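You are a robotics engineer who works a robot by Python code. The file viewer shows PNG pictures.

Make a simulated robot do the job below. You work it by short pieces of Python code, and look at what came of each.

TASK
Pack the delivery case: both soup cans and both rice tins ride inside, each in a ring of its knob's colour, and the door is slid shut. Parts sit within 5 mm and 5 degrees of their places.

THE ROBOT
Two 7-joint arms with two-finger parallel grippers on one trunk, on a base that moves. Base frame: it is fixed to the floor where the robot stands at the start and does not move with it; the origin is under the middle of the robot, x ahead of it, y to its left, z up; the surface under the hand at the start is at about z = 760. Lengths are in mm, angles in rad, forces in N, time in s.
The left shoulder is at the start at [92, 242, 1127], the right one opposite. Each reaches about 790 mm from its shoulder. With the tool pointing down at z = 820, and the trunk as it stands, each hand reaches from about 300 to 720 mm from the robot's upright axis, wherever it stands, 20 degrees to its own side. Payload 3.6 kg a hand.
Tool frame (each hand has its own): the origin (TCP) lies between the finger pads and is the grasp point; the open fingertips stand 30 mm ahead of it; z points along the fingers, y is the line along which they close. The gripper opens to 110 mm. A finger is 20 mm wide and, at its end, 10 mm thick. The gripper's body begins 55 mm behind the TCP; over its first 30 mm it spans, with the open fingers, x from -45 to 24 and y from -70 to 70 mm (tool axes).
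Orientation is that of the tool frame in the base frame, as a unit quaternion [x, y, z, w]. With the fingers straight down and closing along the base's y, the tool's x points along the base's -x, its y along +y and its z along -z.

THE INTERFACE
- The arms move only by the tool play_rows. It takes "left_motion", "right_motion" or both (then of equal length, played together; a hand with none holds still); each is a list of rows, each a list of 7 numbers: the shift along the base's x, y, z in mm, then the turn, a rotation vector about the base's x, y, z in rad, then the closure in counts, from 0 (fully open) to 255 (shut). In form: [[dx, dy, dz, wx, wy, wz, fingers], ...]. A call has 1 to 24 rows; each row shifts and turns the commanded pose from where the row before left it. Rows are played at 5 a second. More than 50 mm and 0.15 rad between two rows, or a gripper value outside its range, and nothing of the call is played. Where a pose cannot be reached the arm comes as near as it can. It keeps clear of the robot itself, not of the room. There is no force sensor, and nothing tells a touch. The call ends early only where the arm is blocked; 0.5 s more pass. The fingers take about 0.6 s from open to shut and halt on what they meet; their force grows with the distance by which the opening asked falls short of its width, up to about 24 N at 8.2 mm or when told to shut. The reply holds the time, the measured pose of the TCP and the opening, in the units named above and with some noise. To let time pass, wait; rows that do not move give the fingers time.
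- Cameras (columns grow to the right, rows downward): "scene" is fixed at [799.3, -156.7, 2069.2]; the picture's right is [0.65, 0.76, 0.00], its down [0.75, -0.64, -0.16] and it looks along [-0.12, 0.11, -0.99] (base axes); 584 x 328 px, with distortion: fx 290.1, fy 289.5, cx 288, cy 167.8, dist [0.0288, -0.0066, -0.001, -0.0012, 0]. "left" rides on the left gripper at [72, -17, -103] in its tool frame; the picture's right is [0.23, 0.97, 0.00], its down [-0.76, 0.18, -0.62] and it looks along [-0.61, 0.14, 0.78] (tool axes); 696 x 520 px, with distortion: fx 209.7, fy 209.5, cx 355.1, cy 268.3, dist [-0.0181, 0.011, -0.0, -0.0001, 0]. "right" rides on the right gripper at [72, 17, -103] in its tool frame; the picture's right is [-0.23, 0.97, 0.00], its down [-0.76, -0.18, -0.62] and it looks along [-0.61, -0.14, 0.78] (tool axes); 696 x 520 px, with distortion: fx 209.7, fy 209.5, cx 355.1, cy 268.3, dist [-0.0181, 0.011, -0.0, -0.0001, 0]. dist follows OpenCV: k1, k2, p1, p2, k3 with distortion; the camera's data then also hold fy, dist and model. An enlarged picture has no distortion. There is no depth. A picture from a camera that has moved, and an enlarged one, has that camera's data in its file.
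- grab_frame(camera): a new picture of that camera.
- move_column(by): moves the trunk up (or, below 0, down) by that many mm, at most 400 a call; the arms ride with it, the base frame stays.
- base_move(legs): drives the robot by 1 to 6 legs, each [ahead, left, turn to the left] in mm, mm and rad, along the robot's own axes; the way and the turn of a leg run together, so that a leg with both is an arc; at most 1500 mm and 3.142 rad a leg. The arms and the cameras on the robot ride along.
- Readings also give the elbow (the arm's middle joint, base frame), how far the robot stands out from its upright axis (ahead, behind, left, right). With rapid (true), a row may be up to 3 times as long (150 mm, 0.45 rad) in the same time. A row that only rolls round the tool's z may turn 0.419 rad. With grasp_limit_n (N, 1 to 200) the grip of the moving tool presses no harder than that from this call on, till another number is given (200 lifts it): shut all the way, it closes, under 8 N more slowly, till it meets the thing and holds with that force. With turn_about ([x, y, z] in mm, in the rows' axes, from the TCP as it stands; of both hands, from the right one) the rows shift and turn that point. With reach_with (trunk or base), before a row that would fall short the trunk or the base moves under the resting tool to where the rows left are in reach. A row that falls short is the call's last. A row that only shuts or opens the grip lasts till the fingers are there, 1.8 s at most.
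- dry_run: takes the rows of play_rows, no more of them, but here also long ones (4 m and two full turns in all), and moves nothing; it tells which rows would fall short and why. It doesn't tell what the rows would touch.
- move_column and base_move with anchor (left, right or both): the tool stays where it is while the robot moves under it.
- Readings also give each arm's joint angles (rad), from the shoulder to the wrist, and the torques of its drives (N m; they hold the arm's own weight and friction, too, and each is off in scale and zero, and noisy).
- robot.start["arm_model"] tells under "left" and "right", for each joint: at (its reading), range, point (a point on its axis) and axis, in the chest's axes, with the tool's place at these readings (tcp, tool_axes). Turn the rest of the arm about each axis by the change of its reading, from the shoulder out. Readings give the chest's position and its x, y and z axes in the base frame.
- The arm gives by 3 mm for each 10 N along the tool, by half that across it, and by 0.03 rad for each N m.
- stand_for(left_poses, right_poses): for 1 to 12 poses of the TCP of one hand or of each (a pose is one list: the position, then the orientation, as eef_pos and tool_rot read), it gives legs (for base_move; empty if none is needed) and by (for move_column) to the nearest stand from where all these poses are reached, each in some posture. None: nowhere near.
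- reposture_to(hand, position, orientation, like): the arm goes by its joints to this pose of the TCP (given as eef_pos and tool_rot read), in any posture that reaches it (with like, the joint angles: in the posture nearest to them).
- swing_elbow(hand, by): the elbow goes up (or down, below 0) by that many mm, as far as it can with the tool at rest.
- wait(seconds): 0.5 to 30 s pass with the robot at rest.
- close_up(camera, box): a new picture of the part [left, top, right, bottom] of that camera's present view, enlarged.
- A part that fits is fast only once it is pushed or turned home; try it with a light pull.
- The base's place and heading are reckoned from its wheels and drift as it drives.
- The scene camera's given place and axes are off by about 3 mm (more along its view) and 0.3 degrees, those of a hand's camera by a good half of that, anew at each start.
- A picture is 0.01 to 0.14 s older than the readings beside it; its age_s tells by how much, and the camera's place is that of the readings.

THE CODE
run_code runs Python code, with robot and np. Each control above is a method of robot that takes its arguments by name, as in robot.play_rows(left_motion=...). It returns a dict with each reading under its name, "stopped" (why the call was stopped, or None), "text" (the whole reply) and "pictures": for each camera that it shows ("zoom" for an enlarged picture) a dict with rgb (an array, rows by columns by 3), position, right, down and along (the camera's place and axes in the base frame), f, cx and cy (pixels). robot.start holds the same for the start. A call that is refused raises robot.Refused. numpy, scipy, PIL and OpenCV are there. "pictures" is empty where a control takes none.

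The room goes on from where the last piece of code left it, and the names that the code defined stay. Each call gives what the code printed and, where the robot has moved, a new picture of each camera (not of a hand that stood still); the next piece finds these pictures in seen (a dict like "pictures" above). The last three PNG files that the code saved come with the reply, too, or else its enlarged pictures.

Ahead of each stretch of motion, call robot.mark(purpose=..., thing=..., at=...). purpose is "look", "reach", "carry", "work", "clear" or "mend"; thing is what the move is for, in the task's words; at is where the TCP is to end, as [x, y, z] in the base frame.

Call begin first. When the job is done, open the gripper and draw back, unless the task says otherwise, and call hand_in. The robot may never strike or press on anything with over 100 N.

Request:
begin()

```text
The code runs in /workdir/runs/start0.
clock: 0.0
left_eef_pos: [388.7, 139.5, 1134.7]
left_tool_rot: [-0.001, 1.0, 0.0, 0.0]
left_grip_width: 110.1
left_joint angles: [2.48, 0.667, -1.707, 2.019, 2.847, -1.974, 1.976]
left_joint torques: [10.39, -0.26, 5.53, -2.6, -0.06, 0.05, 0.25]
left_elbow: [294.3, 411.0, 1294.4]
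right_eef_pos: [430.2, -292.5, 1131.0]
right_tool_rot: [0.0, 1.0, 0.0, 0.0]
right_grip_width: 109.9
right_joint angles: [2.667, 0.988, -2.047, 1.916, -1.756, 2.1, -3.011]
right_joint torques: [7.44, -7.75, 4.23, -3.98, 0.0, 0.11, -0.15]
right_elbow: [223.0, -488.2, 1272.3]
trunk travel left (down, up): [-244.0, 519.0]
robot x, y, heading: [-0.1, -0.3, -0.001]
stands out: [485.0, 272.0, 476.0, 562.0]
chest position: [74.0, 0.3, 1131.2]
chest axes: [[0.9793, 0.0, -0.2024], [0.0, 1.0, 0.0001], [0.2024, -0.0001, 0.9793]]
at 0 s; pictures: scene, right, left
```

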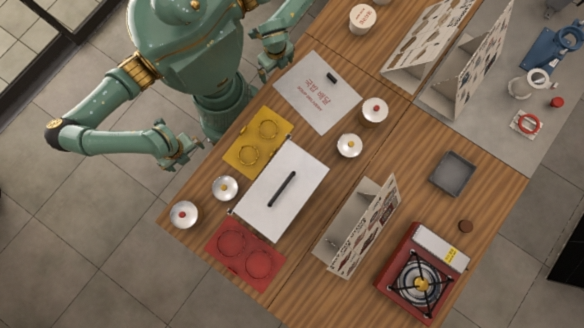

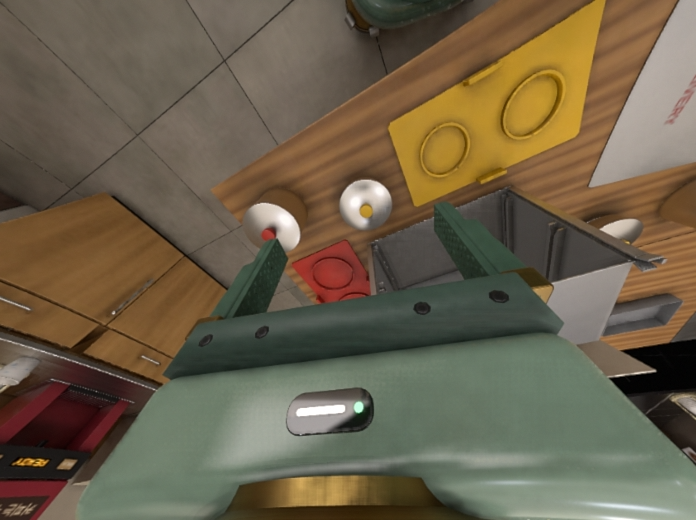

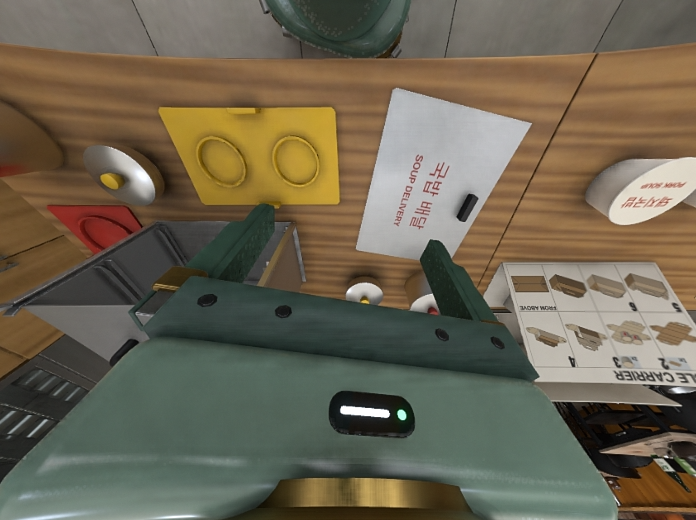

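```python
import numpy as np, cv2
from PIL import Image
print(robot.start.keys())
print(robot.start['text'])
for k,v in robot.start['pictures'].items():
    print(k,{a:(b if a!='rgb' else b.shape) for a,b in v.items()})
print(robot.start['arm_model'])
r=robot.close_up(camera='scene',box=[150,90,350,300])
Image.fromarray(r['pictures']['zoom']['rgb']).save('a.png')
print({a:(b if a!='rgb' else b.shape) for a,b in r['pictures']['zoom'].items()})
r=robot.close_up(camera='scene',box=[260,30,420,190])
Image.fromarray(r['pictures']['zoom']['rgb']).save('b.png')
r=robot.close_up(camera='right',box=[350,150,680,400])
Image.fromarray(r['pictures']['zoom']['rgb']).save('c.png')
```

```text
dict_keys(['stopped', 'text', 'clock', 'left_eef_pos', 'left_tool_rot', 'left_grip_width', 'left_joint angles', 'left_joint torques', 'left_elbow', 'right_eef_pos', 'right_tool_rot', 'right_grip_width', 'right_joint angles', 'right_joint torques', 'right_elbow', 'trunk travel left (down, up)', 'robot x, y, heading', 'stands out', 'chest position', 'chest axes', 'pictures', 'arm_model'])
clock: 0.0
left_eef_pos: [388.7, 139.5, 1134.7]
left_tool_rot: [-0.001, 1.0, 0.0, 0.0]
left_grip_width: 110.1
left_joint angles: [2.48, 0.667, -1.707, 2.019, 2.847, -1.974, 1.976]
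left_joint torques: [10.39, -0.26, 5.53, -2.6, -0.06, 0.05, 0.25]
left_elbow: [294.3, 411.0, 1294.4]
right_eef_pos: [430.2, -292.5, 1131.0]
right_tool_rot: [0.0, 1.0, 0.0, 0.0]
right_grip_width: 109.9
right_joint angles: [2.667, 0.988, -2.047, 1.916, -1.756, 2.1, -3.011]
right_joint torques: [7.44, -7.75, 4.23, -3.98, 0.0, 0.11, -0.15]
right_elbow: [223.0, -488.2, 1272.3]
trunk travel left (down, up): [-244.0, 519.0]
robot x, y, heading: [-0.1, -0.3, -0.001]
stands out: [485.0, 272.0, 476.0, 562.0]
chest position: [74.0, 0.3, 1131.2]
chest axes: [[0.9793, 0.0, -0.2024], [0.0, 1.0, 0.0001], [0.2024, -0.0001, 0.9793]]
scene {'position': array([ 799.3, -156.7, 2069.2]), 'right': array([0.6501, 0.7599, 0.    ]), 'down': array([ 0.7499, -0.6415, -0.1617]), 'along': array([-0.1229,  0.1051, -0.9868]), 'f': 290.1, 'cx': 288.0, 'cy': 167.8, 'fy': 289.5, 'dist': array([ 0.0288, -0.0066, -0.001 , -0.0012,  0.    ]), 'model': 'radial', 'age_s': 0.09, 'rgb': (328, 584, 3)}
right {'position': array([ 357.4, -274. , 1233.3]), 'right': array([ 2.279e-01,  9.737e-01, -4.000e-04]), 'down': array([ 0.7623, -0.1781,  0.6223]), 'along': array([ 0.6058, -0.1421, -0.7828]), 'f': 209.7, 'cx': 355.1, 'cy': 268.3, 'fy': 209.5, 'dist': array([-0.0181,  0.011 , -0.    , -0.0001,  0.    ]), 'model': 'radial', 'age_s': 0.076, 'rgb': (520, 696, 3)}
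left {'position': array([ 316.6,  123. , 1236.2]), 'right': array([-0.2291,  0.9734, -0.001 ]), 'down': array([0.7615, 0.1799, 0.6226]), 'along': array([ 0.6062,  0.1418, -0.7825]), 'f': 209.7, 'cx': 355.1, 'cy': 268.3, 'fy': 209.5, 'dist': array([-0.0181,  0.011 , -0.    , -0.0001,  0.    ]), 'model': 'radial', 'age_s': 0.103, 'rgb': (520, 696, 3)}
{'left': {'at': [2.47941, 0.66689, -1.70728, 2.01865, 2.84646, -1.97432, 1.97641], 'range': [[-1.15192, 2.96706], [-0.40143, 2.56563], [-2.56563, 2.56563], [0.03491, 2.51327], [-2.86234, 2.86234], [-2.86234, 2.86234], [-3.00197, 3.00197]], 'point': [[19.4, 173.8, 0.2], [19.4, 241.8, 0.2], [64.5, 299.7, 58.2], [184.1, 412.1, 205.2], [223.8, 329.2, 235.0], [268.3, 139.3, 253.1], [279.4, 139.3, 199.2]], 'axis': [[0.0, -1.0, 0.0001], [-0.789, 0.0, 0.6144], [-0.4828, -0.6186, -0.6199], [0.7299, 0.1068, -0.6751], [-0.227, 0.9695, -0.0921], [-0.8807, 0.3409, 0.3289], [-0.2022, 0.0, 0.9794]], 'slides': [False, False, False, False, False, False, False], 'tcp': [306.7, 139.3, 67.0], 'tool_axes': [[-0.9794, -0.001, -0.2022], [-0.001, 1.0, -0.0002], [0.2022, 0.0, -0.9794]]}, 'right': {'at': [2.66704, 0.98716, -2.04675, 1.91655, -1.75667, 2.09893, -3.00999], 'range': [[-1.15192, 2.96706], [-0.40143, 2.56563], [-2.56563, 2.56563], [0.03491, 2.51327], [-2.86234, 2.86234], [-2.86234, 2.86234], [-3.00197, 3.00197]], 'point': [[19.3, -173.6, 0.2], [19.3, -241.6, 0.2], [42.9, -319.7, 46.1], [119.6, -487.7, 166.3], [190.7, -437.2, 208.0], [311.5, -291.6, 258.5], [322.7, -291.6, 204.6]], 'axis': [[0.0, -1.0, 0.0001], [0.8897, 0.0, -0.4565], [0.2515, -0.8345, 0.4903], [-0.6163, 0.2525, 0.7459], [0.6169, 0.7436, 0.2579], [-0.0095, 0.8584, -0.5129], [0.2027, -0.0002, -0.9792]], 'slides': [False, False, False, False, False, False, False], 'tcp': [350.0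, -291.6, 72.4], 'tool_axes': [[-0.9792, 0.0005, -0.2027], [0.0005, 1.0, -0.0001], [0.2027, -0.0002, -0.9792]]}}
{'position': array([ 799.3, -156.7, 2069.2]), 'right': array([0.6501, 0.7599, 0.    ]), 'down': array([ 0.7499, -0.6415, -0.1617]), 'along': array([-0.1229,  0.1051, -0.9868]), 'f': 453.2, 'cx': 350.5, 'cy': 121.3, 'age_s': 0.09, 'rgb': (327, 584, 3)}
at 0 s; pictures: a.png, b.png, c.png
```

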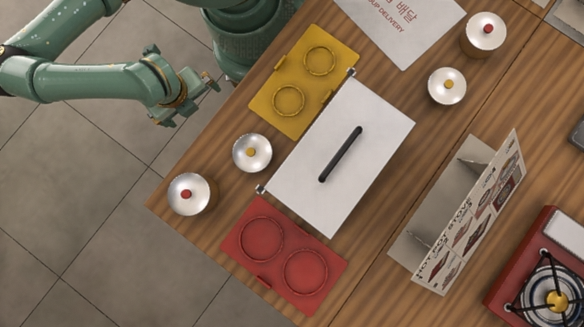

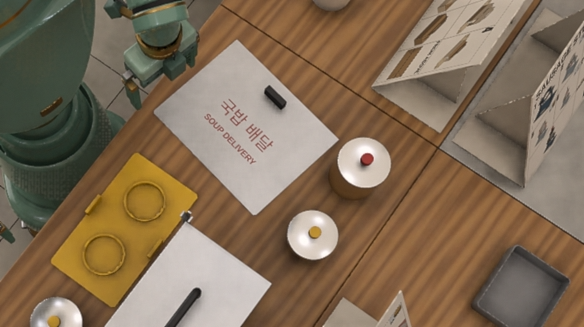

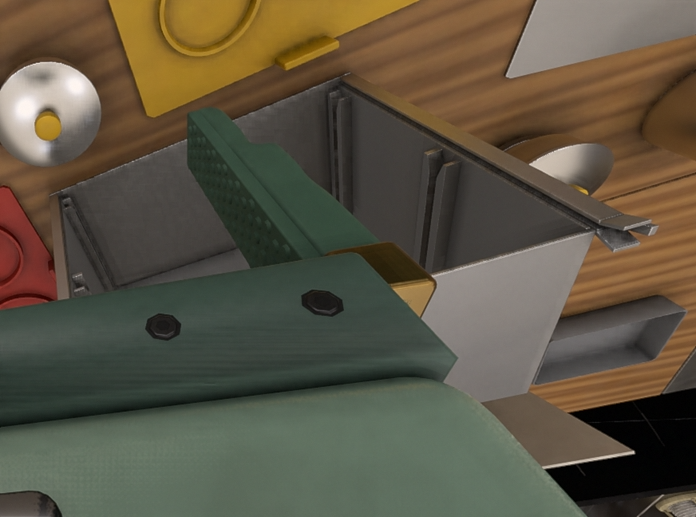

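```python
def cu(cam,box,name=None):
    r=robot.close_up(camera=cam,box=box)
    p=r['pictures']['zoom']
    if name: Image.fromarray(p['rgb']).save(name)
    return p
Z={}
Z['s1']=cu('scene',[200,95,320,185],'a.png')
Z['s2']=cu('scene',[190,205,310,300],'b.png')
Z['s3']=cu('scene',[265,45,375,140],'c.png')
```

```text
at 0 s; pictures: a.png, b.png, c.png
```

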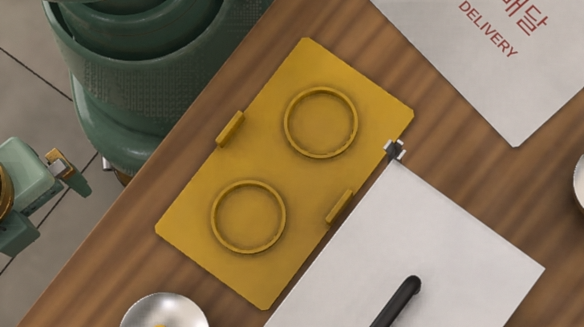

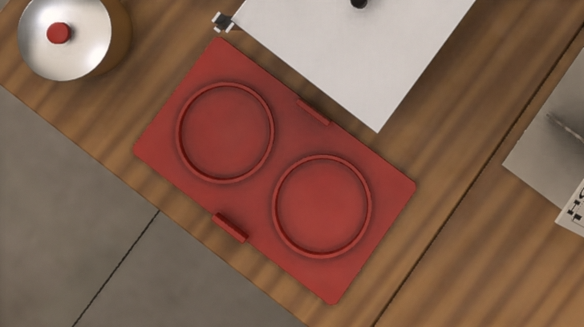

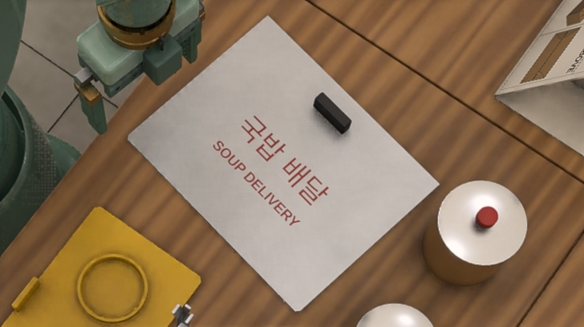

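```python
Z['l1']=cu('left',[150,80,350,230],'a.png')
Z['l2']=cu('left',[340,70,560,280],'b.png')
Z['l3']=cu('left',[0,180,320,380],'c.png')
```

```text
at 0 s; pictures: a.png, b.png, c.png
```

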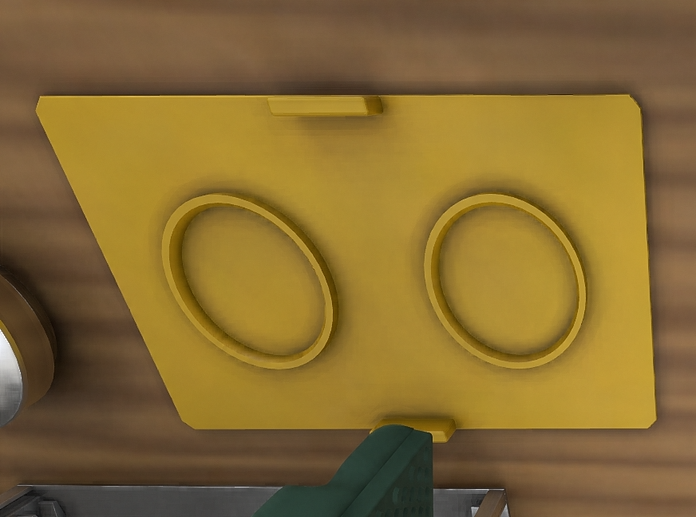

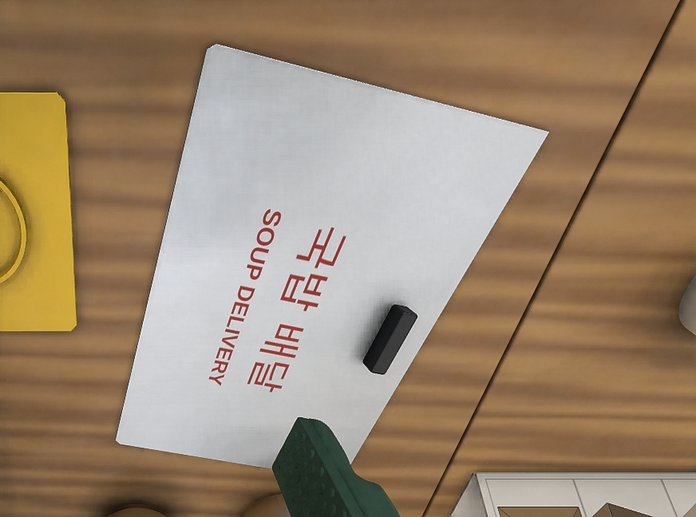

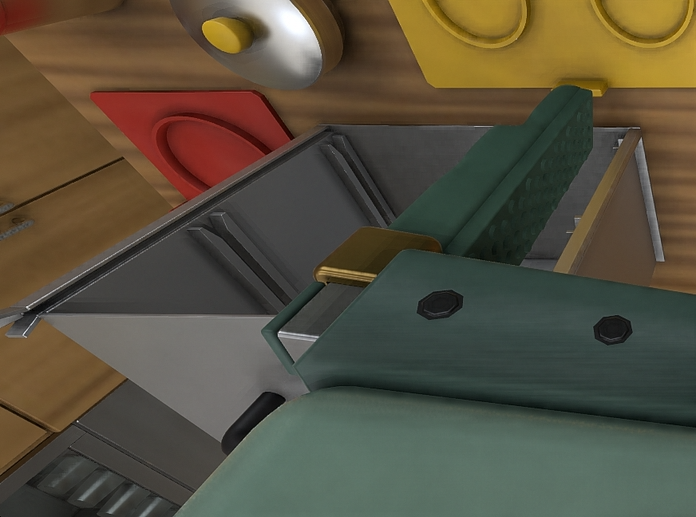

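```python
Z['r1']=cu('right',[380,0,620,220],'a.png')
Z['r2']=cu('right',[230,160,420,310],'b.png')
Z['r3']=cu('right',[480,170,680,320],'c.png')
```

```text
at 0 s; pictures: a.png, b.png, c.png
```

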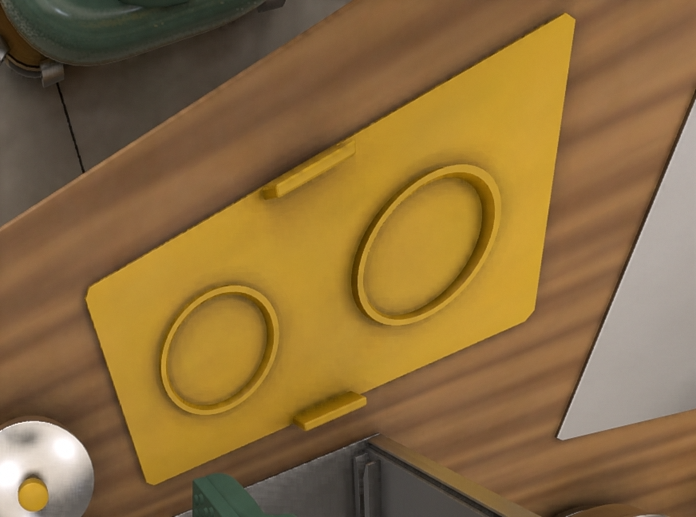

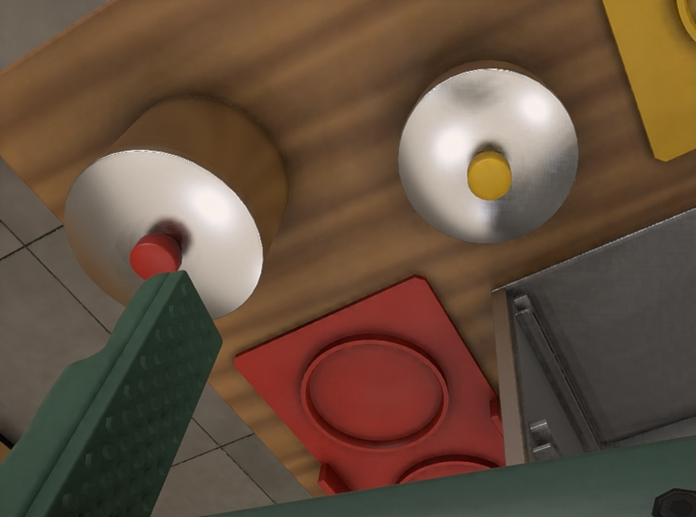

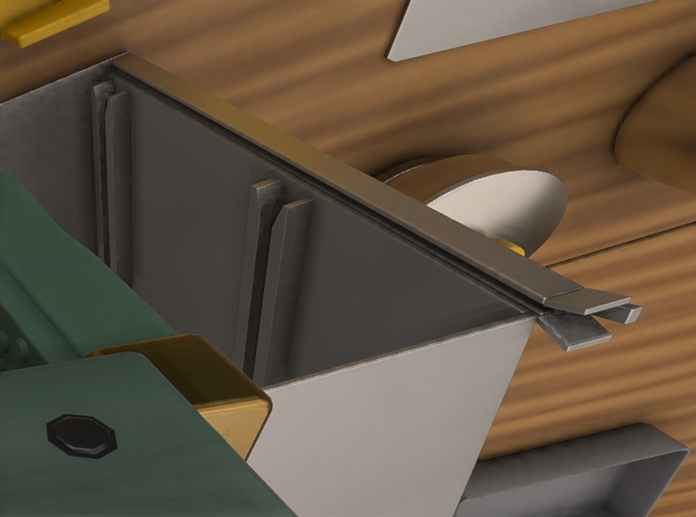

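```python
np.set_printoptions(precision=1,suppress=True,linewidth=160)
def ray(p,uv):
    u,v=uv
    fy=p.get('fy',p['f'])
    if 'dist' in p:
        K=np.array([[p['f'],0,p['cx']],[0,fy,p['cy']],[0,0,1.]])
        x,y=cv2.undistortPoints(np.array([[[u,v]]],float),K,np.array(p['dist'],float))[0,0]
    else:
        x,y=(u-p['cx'])/p['f'],(v-p['cy'])/fy
    d=x*np.array(p['right'])+y*np.array(p['down'])+np.array(p['along'])
    return np.array(p['position'],float),d/np.linalg.norm(d)
def proj(p,X):
    X=np.atleast_2d(np.array(X,float))-np.array(p['position'])
    c=np.stack([X@np.array(p['right']),X@np.array(p['down']),X@np.array(p['along'])],1)
    x,y=c[:,0]/c[:,2],c[:,1]/c[:,2]
    if 'dist' in p:
        k1,k2,p1,p2,k3=p['dist']; r2=x*x+y*y; f=1+k1*r2+k2*r2**2+k3*r2**3
        x,y=x*f+2*p1*x*y+p2*(r2+2*x*x), y*f+p1*(r2+2*y*y)+2*p2*x*y
    return np.stack([x*p['f']+p['cx'],y*p.get('fy',p['f'])+p['cy']],1)
def onz(p,uv,z):
    o,d=ray(p,uv); return o+d*(z-o[2])/d[2]
def tri(*obs):
    A=np.zeros((3,3));b=np.zeros(3);R=[]
    for p,uv in obs:
        o,d=ray(p,uv);M=np.eye(3)-np.outer(d,d);A+=M;b+=M@o;R.append((o,M))
    X=np.linalg.solve(A,b)
    return X,np.array([np.linalg.norm(M@(X-o)) for o,M in R])
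for k in Z: print(k,Z[k]['f'],Z[k]['cx'],Z[k]['cy'],Z[k]['position'])
print('yellow tray corners')
print(tri((Z['s1'],(305,36)),(Z['l1'],(638,95)),(Z['r1'],(574,11))))
print(tri((Z['s1'],(416,114)),(Z['l1'],(657,429)),(Z['r1'],(534,319))))
print(tri((Z['s1'],(265,312)),(Z['l1'],(187,429)),(Z['r1'],(148,487))))
print(tri((Z['s1'],(153,229)),(Z['l1'],(33,97)),(Z['r1'],(85,290))))
print('yellow knob R', tri((Z['r2'],(489,178)),(Z['l3'],(223,36))))
print('door corner', tri((Z['s3'],(298,313)),(Z['l2'],(115,443)),(Z['r1'],(556,440))))
print('door corner', tri((Z['s3'],(126,136)),(Z['l2'],(210,42))))
print('door corner', tri((Z['s3'],(268,15)),(Z['l2'],(549,132))))
print('case top front left', tri((Z['s1'],(392,160)),(Z['r3'],(535,316))))
print('case top front right', tri((Z['s2'],(233,24)),(Z['l3'],(46,314))))
```

```text
s1 1055.3 393.1 264.6 [ 799.3 -156.7 2069.2]
s2 1001.5 422.2 -128.2 [ 799.3 -156.7 2069.2]
s3 1004.9 181.2 423.5 [ 799.3 -156.7 2069.2]
l1 715.7 709.0 648.0 [ 316.6  123.  1236.2]
l2 512.2 114.4 488.3 [ 316.6  123.  1236.2]
l3 472.3 774.9 232.1 [ 316.6  123.  1236.2]
r1 492.6 7.3 630.6 [ 357.4 -274.  1233.3]
r2 718.1 451.8 373.6 [ 357.4 -274.  1233.3]
r3 717.7 -413.6 338.9 [ 357.4 -274.  1233.3]
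yellow tray corners
(array([331.4,  89.5, 760.5]), array([2.4, 1.8, 1.5]))
(array([506. , 131.7, 761.6]), array([1. , 1.2, 1.3]))
(array([ 578.3, -180. ,  762. ]), array([2.3, 1.6, 2.5]))
(array([ 404. , -220.2,  762.2]), array([2.2, 1.6, 2.5]))
yellow knob R (array([ 531.5, -292. ,  832.6]), array([1.4, 1.4]))
door corner (array([623. , 198.1, 756.6]), array([2.7, 3. , 2.4]))
door corner (array([281.8, 183.7, 766.3]), array([1.7, 1.7]))
door corner (array([269.1, 458.8, 753.1]), array([1.1, 1.1]))
case top front left (array([ 586.3,   24. , 1025.1]), array([0.2, 0.2]))
case top front right (array([ 662.7, -297.6, 1023. ]), array([0.4, 0.4]))
at 0 s; pictures: none, as the robot has not moved
```

```python
def cuavg(cam,box,n=4):
    ps=[cu(cam,box) for i in range(n)]
    p=dict(ps[0]); p['rgb']=np.mean([q['rgb'].astype(float) for q in ps],0).astype(np.uint8)
    return p
def show(p,name,s=2,gamma=1.0,grid=0):
    im=p['rgb'] if isinstance(p,dict) else p
    im=(255*(im/255.)**gamma).astype(np.uint8)
    im=cv2.resize(im,None,fx=s,fy=s,interpolation=cv2.INTER_CUBIC)
    Image.fromarray(im).save(name)
    return im
Z['s4']=cuavg('scene',[160,168,250,236]); show(Z['s4'],'a.png')
Z['s5']=cuavg('scene',[320,90,410,165]); show(Z['s5'],'b.png')
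Z['s6']=cuavg('scene',[215,130,345,250]); show(Z['s6'],'c.png')
```

```text
at 0 s; pictures: a.png, b.png, c.png
```

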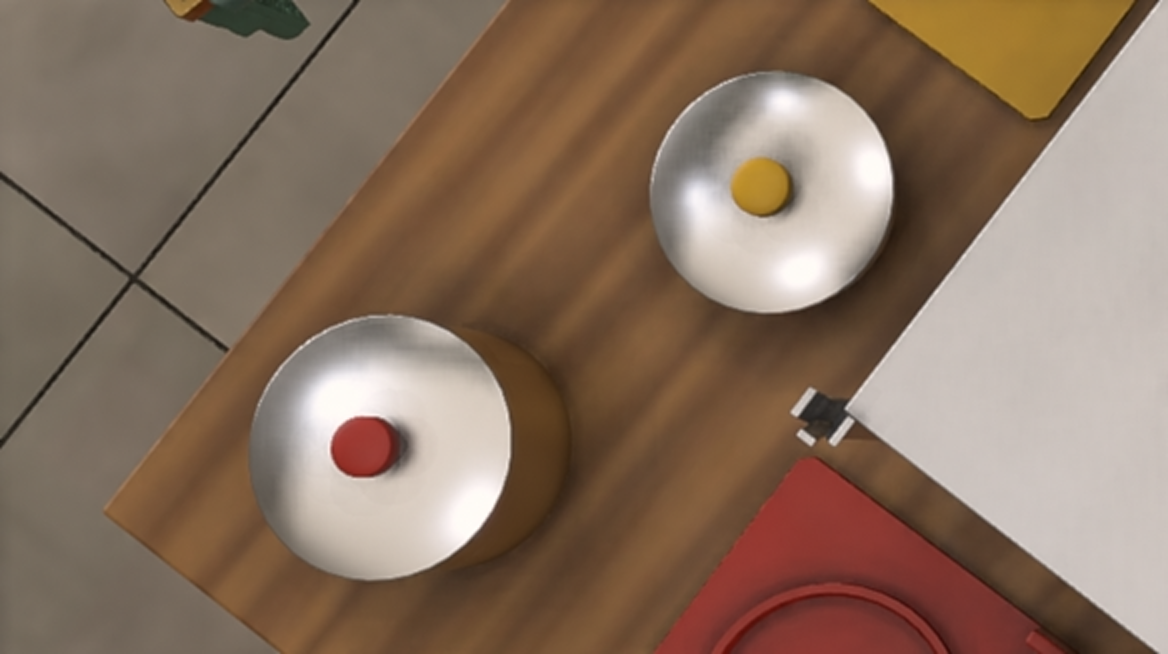

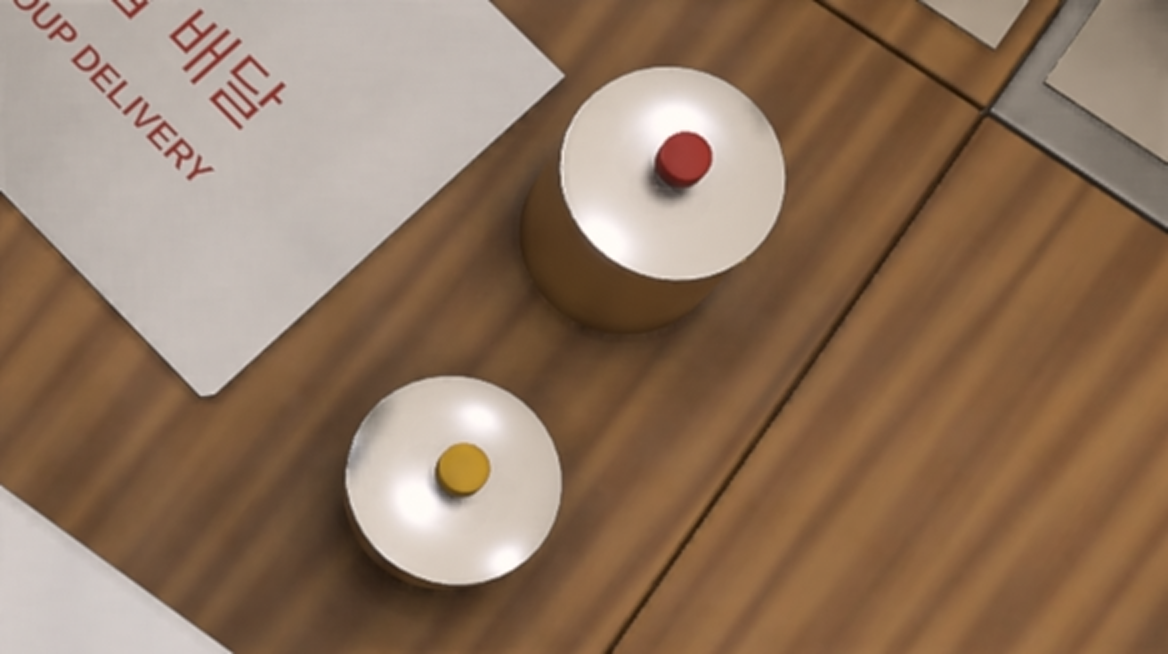

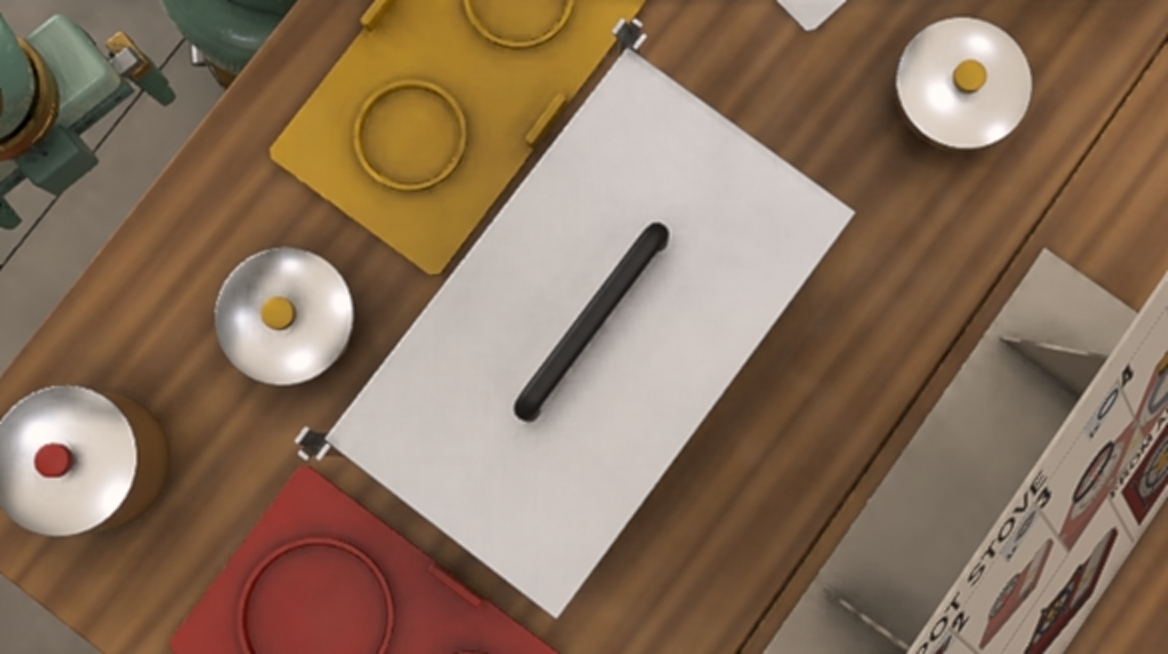

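```python
Z['r4']=cuavg('right',[490,175,606,262]); show(Z['r4'],'a.png',2,0.6)
Z['l4']=cuavg('left',[70,205,186,292]); show(Z['l4'],'b.png',2,0.6)
Z['l5']=cuavg('left',[335,250,451,337]); show(Z['l5'],'c.png',2,0.8)
```

```text
at 0 s; pictures: a.png, b.png, c.png
```

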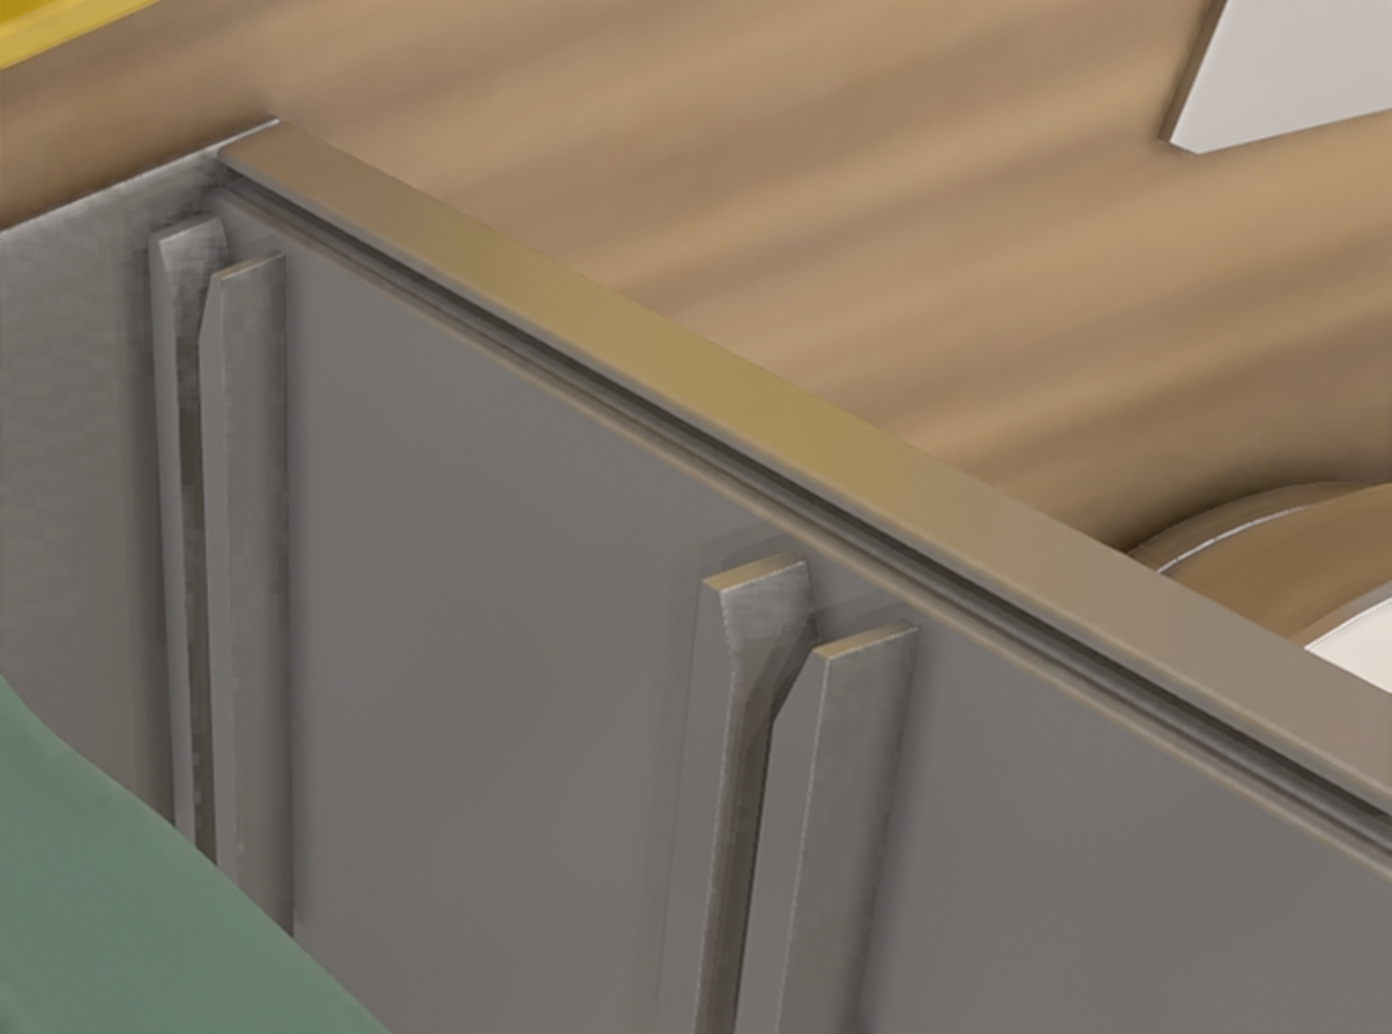

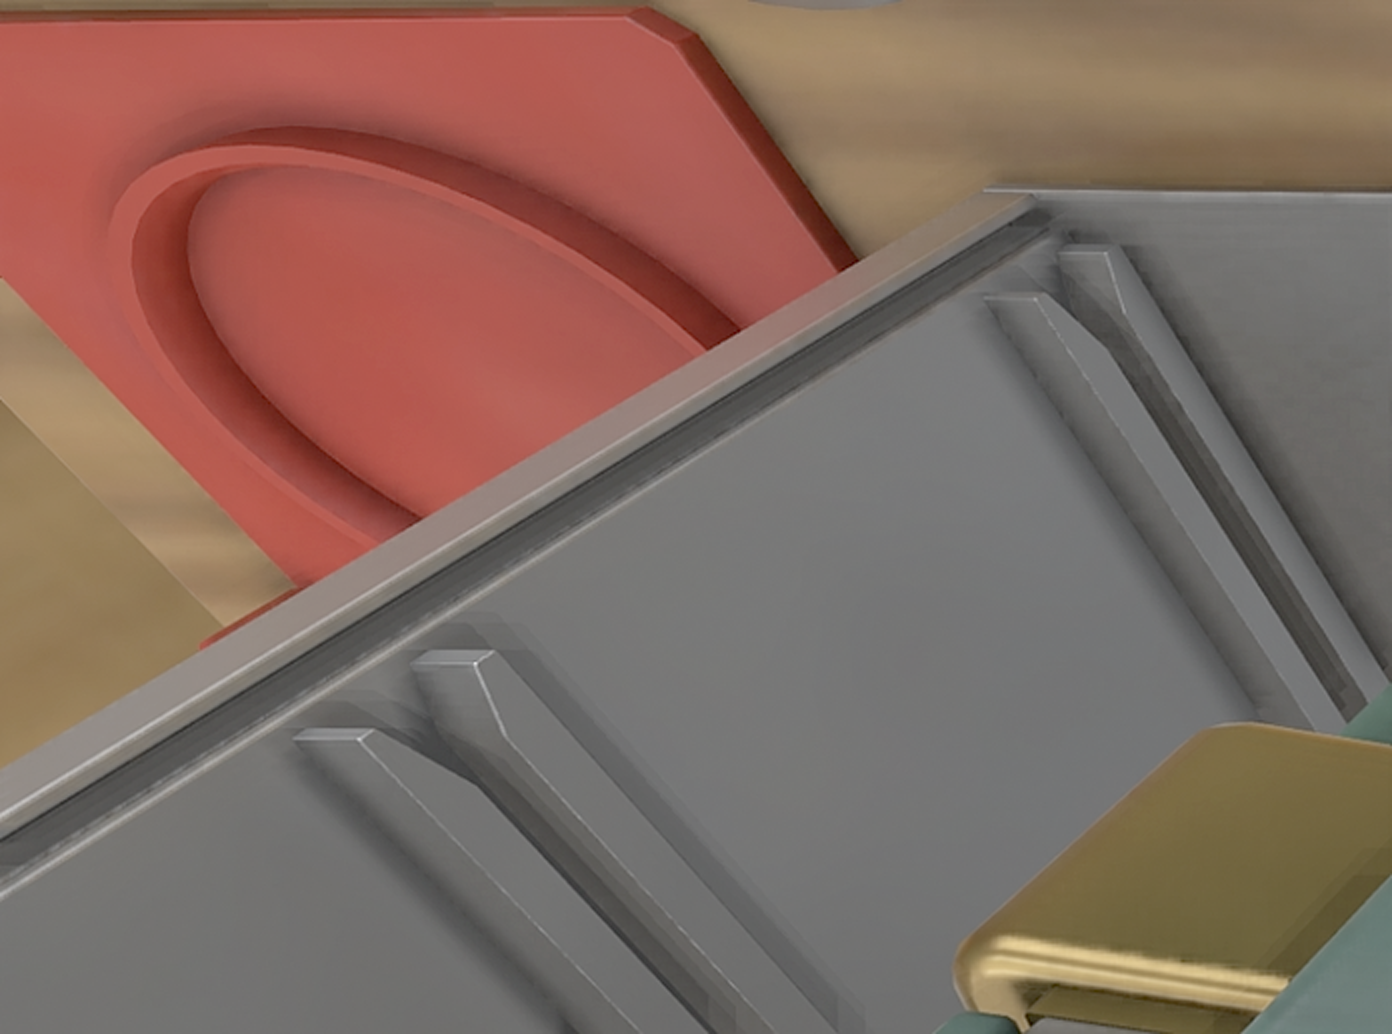

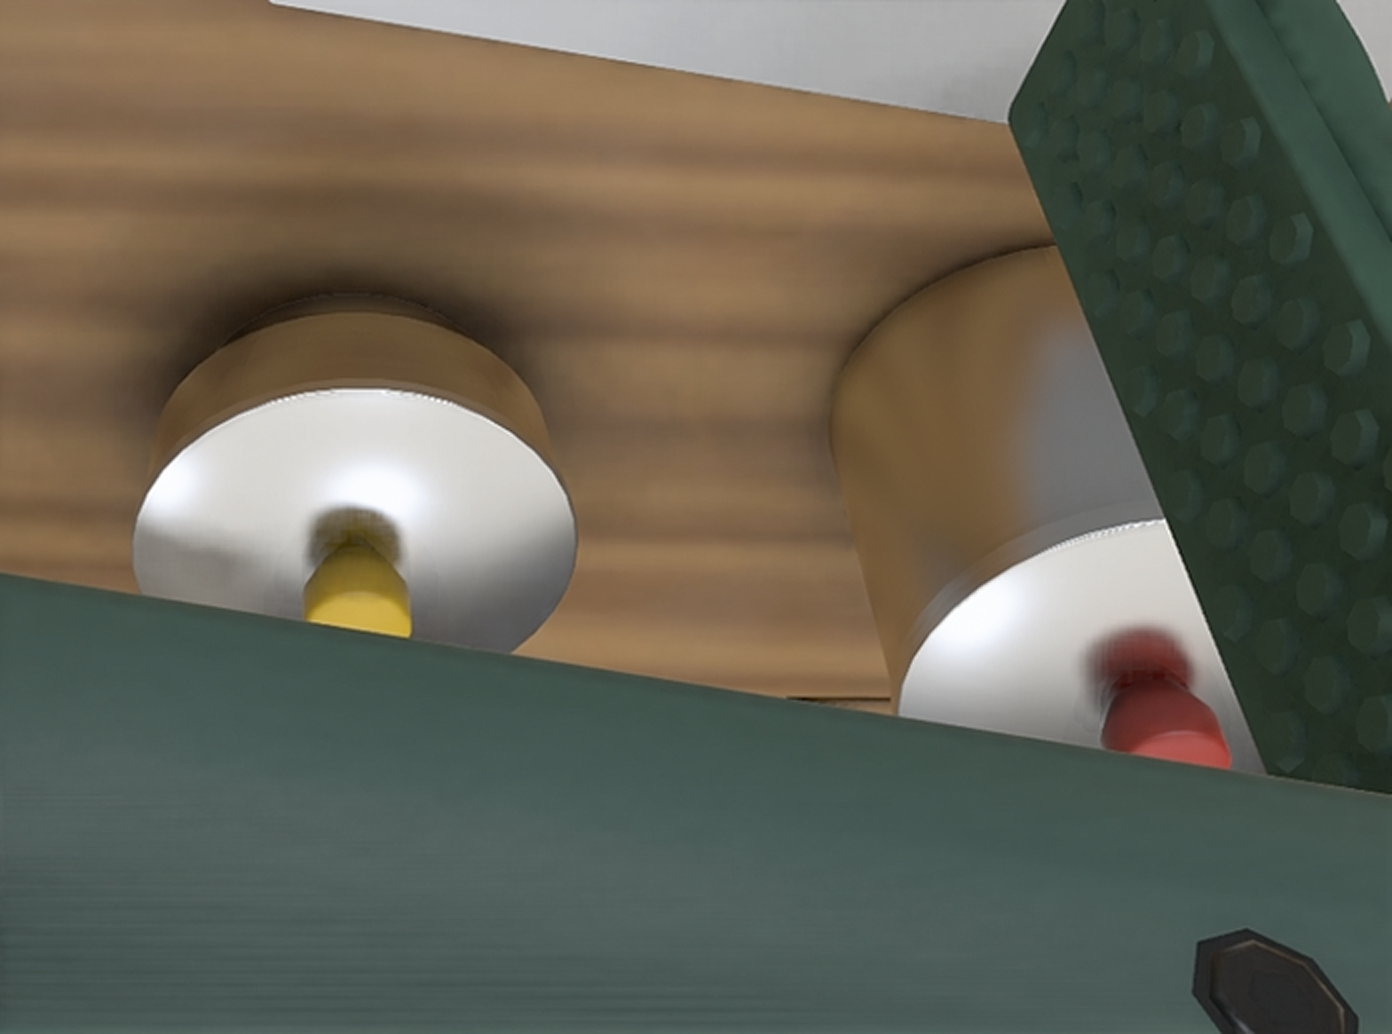

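```python
def h(uv,s=2): return ((uv[0]+.5)/s-.5,(uv[1]+.5)/s-.5)
def onplane(p,uv,X0,n):
    o,d=ray(p,uv); n=np.array(n,float); return o+d*((np.array(X0)-o)@n)/(d@n)
# case top corners
for uv in [(629,49),(855,212),(557,617),(327,443)]:
    print('top',onz(Z['s6'],h(uv),1024))
print('bottom front left',onz(Z['r4'],h((279,120)),762),onz(Z['l3'],(640,128),762))
print('bottom front right',onz(Z['l4'],h((985,186)),762),onz(Z['r2'],(492,291),762))
print(tri((Z['r4'],h((279,120))),(Z['l3'],(640,128))))
print(tri((Z['l4'],h((985,186))),(Z['r2'],(492,291))))
print('red knob R',tri((Z['s4'],h((361,447))),(Z['r2'],(154,258))))
print('yellow knob R',tri((Z['s4'],h((760,187))),(Z['r2'],(489,178)),(Z['l3'],(223,36))))
print('red lid R',tri((Z['s4'],h((381,447))),(Z['r2'],(164,234))))
print('yellow lid R',tri((Z['s4'],h((772,192))),(Z['r2'],(488,156))))
print('yellow lid L',tri((Z['s5'],h((454,480))),(Z['l5'],h((355,540)))))
for uv in [(221,36),(418,183),(335,307),(131,150)]: print('red tray',onz(Z['s2'],uv,763))
```

```text
top [ 587.1   26.2 1024. ]
top [ 770.9   68.1 1024. ]
top [ 842.7 -253.5 1024. ]
top [ 660.4 -296.5 1024. ]
bottom front left [573.3  29.3 762. ] [576.4  32.3 762. ]
bottom front right [ 651.6 -307.9  762. ] [ 650.2 -311.   762. ]
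(array([576.3,  31.7, 759.2]), array([1.5, 1.5]))
(array([ 653.6, -311.3,  757.9]), array([0.7, 0.7]))
red knob R (array([ 516.1, -482.9,  873.6]), array([1.7, 1.7]))
yellow knob R (array([ 531.2, -290.6,  833.4]), array([1.8, 2.1, 1.3]))
red lid R (array([ 514.9, -484.6,  846.2]), array([2.5, 2.5]))
yellow lid R (array([ 529.7, -290.6,  799.7]), array([0.9, 0.9]))
yellow lid L (array([743.3, 252.7, 806.3]), array([2.1, 2.1]))
red tray [ 631.  -353.6  763. ]
red tray [ 934.6 -279.4  763. ]
red tray [ 980.2 -453.   763. ]
red tray [ 668.1 -529.   763. ]
at 0 s; pictures: none, as the robot has not moved
```

```python
th=np.arctan2(660.4-587.1,26.2+296.5); print(np.degrees(th), np.degrees(np.arctan2(653.6-576.3,31.7+311.3)))
O=np.array([624.3,-136.0,0]); U=np.array([np.cos(th),np.sin(th),0]); V=np.array([-np.sin(th),np.cos(th),0]); W=np.array([0,0,1.])
def C(X): X=np.array(X,float)-O; return np.array([X@U,X@V,X[2]])
def B(u,v,z): return O+u*U+v*V+z*W
print('bottom front',C([576.3,31.7,759.2]),C([653.6,-311.3,757.9]))
print('left wall rails (inner face plane v=153)')
for n,uv in [('lo-bot tip low',(151,235)),('lo-bot tip top',(160,240)),('lo-bot flare end',(178,330)),('lo-top tip low',(213,275)),('lo-top tip top',(222,281)),('lo-top flare end',(199,343)),
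             ('up-bot tip low',(703,579)),('up-bot tip top',(720,591)),('up-bot flare end',(737,662)),('up-top tip low',(813,650)),('up-top tip top',(828,659)),('up-top flare end',(774,720))]:
    print(n,[C(onplane(Z['r4'],h(uv),B(0,v,0),V)) for v in (150,155)])
print('wall points',C(onplane(Z['r4'],h((805,561)),B(0,163,0),V)),C(onplane(Z['r4'],h((918,628)),B(0,163,0),V)))
print('right wall')
for n,uv in [('lo-bot tip low',(1117,246)),('lo-bot tip top',(1107,252)),('lo-bot flare end',(1124,313)),('lo-top tip low',(1043,293)),('lo-top tip top',(1032,299)),('lo-top flare end',(1108,347)),
             ('up-bot tip low',(494,650)),('up-bot tip top',(477,662)),('up-bot flare end',(505,738)),('up-top tip low',(375,730)),('up-top tip top',(360,739)),('up-top flare end',(476,784))]:
    print(n,[C(onplane(Z['l4'],h(uv),B(0,v,0),V)) for v in (-150,-155)])
print('wall points',C(onplane(Z['l4'],h((413,662)),B(0,-163,0),V)),C(onplane(Z['l4'],h((294,739)),B(0,-163,0),V)))
print('table corner',onz(Z['s4'],h((104,511)),759),onz(Z['s4'],h((512,0)),759),C(onz(Z['s4'],h((104,511)),759)),C(onz(Z['s4'],h((512,0)),759)))
def ortho(p,z,ur,vr,s=3,frame=None):
    # top view in case frame: image up = +u, image left = +v
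    us=np.arange(ur[1],ur[0],-1/s); vs=np.arange(vr[1],vr[0],-1/s)
    vv,uu=np.meshgrid(vs,us)
    X=O+uu.reshape(-1,1)*U+vv.reshape(-1,1)*V+z*W
    q=proj(p,X).astype(np.float32)
    return cv2.remap(p['rgb'],q[:,0].reshape(uu.shape),q[:,1].reshape(uu.shape),cv2.INTER_CUBIC)
for X in [[331.4,89.5,760.5],[506,131.7,761.6],[578.3,-180,762],[404,-220.2,762.2]]: print('Ytray',C(X))
for uv in [(221,36),(418,183),(335,307),(131,150)]: print('red tray',C(onz(Z['s2'],uv,763)))
Z['l6']=cuavg('left',[205,90,285,150]); show(Z['l6'],'a.png',2,0.8)
Z['r6']=cuavg('right',[440,45,520,105]); show(Z['r6'],'b.png',2,0.8)
Z['r7']=cuavg('right',[450,145,530,205]); show(Z['r7'],'c.png',2,0.8)
```

```text
12.797359168420728 12.700256192144998
bottom front [ -9.7 174.2 759.2] [ -10.3 -177.4  757.9]
left wall rails (inner face plane v=153)
lo-bot tip low [array([ -0.8, 150. , 762.6]), array([  5.7, 155. , 752.2])]
lo-bot tip top [array([ -0.9, 150. , 765.7]), array([  5.5, 155. , 755.4])]
lo-bot flare end [array([ 16.3, 150. , 770.6]), array([ 23.1, 155. , 760.4])]
lo-top tip low [array([ -0.5, 150. , 783.3]), array([  5.9, 155. , 773.3])]
lo-top tip top [array([ -0.5, 150. , 786.2]), array([  6. , 155. , 776.2])]
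lo-top flare end [array([ 16.1, 150. , 777.7]), array([ 22.9, 155. , 767.6])]
up-bot tip low [array([ -1.2, 150. , 907.1]), array([  5.2, 155. , 899.9])]
up-bot tip top [array([ -1. , 150. , 910.5]), array([  5.4, 155. , 903.3])]
up-bot flare end [array([  8.9, 150. , 915. ]), array([ 15.6, 155. , 907.9])]
up-top tip low [array([ -0.9, 150. , 928. ]), array([  5.6, 155. , 921.2])]
up-top tip top [array([ -0.9, 150. , 930.7]), array([  5.5, 155. , 924. ])]
up-top flare end [array([ 14.5, 150. , 922.8]), array([ 21.3, 155. , 915.9])]
wall points [  2.1 163.  907. ] [  2.1 163.  927.4]
right wall
lo-bot tip low [array([   0.1, -150. ,  766. ]), array([   2.6, -155. ,  761. ])]
lo-bot tip top [array([  -0. , -150. ,  768.8]), array([   2.6, -155. ,  763.8])]
lo-bot flare end [array([  11.8, -150. ,  773.1]), array([  14.5, -155. ,  768.2])]
lo-top tip low [array([  -0.1, -150. ,  786.8]), array([   2.5, -155. ,  782. ])]
lo-top tip top [array([  -0.3, -150. ,  789.6]), array([   2.3, -155. ,  784.9])]
lo-top flare end [array([  15.6, -150. ,  780.8]), array([  18.4, -155. ,  775.9])]
up-bot tip low [array([   0.2, -150. ,  908.8]), array([   2.8, -155. ,  905.3])]
up-bot tip top [array([   0.4, -150. ,  912. ]), array([   2.9, -155. ,  908.5])]
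up-bot flare end [array([  12.5, -150. ,  916.5]), array([  15.2, -155. ,  913.1])]
up-top tip low [array([   0.6, -150. ,  929.7]), array([   3.2, -155. ,  926.4])]
up-top tip top [array([   0.5, -150. ,  932.1]), array([   3.1, -155. ,  928.8])]
up-top flare end [array([  15.9, -150. ,  924.4]), array([  18.7, -155. ,  921. ])]
wall points [   1.7 -163.   910.2] [   2.  -163.   930.4]
table corner [ 436.  -620.3  759. ] [ 369.  -330.9  759. ] [-290.9 -430.6  759. ] [-292.1 -133.5  759. ]
Ytray [-235.7  284.8  760.5]
Ytray [-56.1 287.3 761.6]
Ytray [-54.6 -32.7 762. ]
Ytray [-233.5  -33.3  762.2]
red tray [ -41.7 -213.7  763. ]
red tray [ 270.8 -208.6  763. ]
red tray [ 276.8 -388.   763. ]
red tray [ -44.3 -392.9  763. ]
at 0 s; pictures: a.png, b.png, c.png
```

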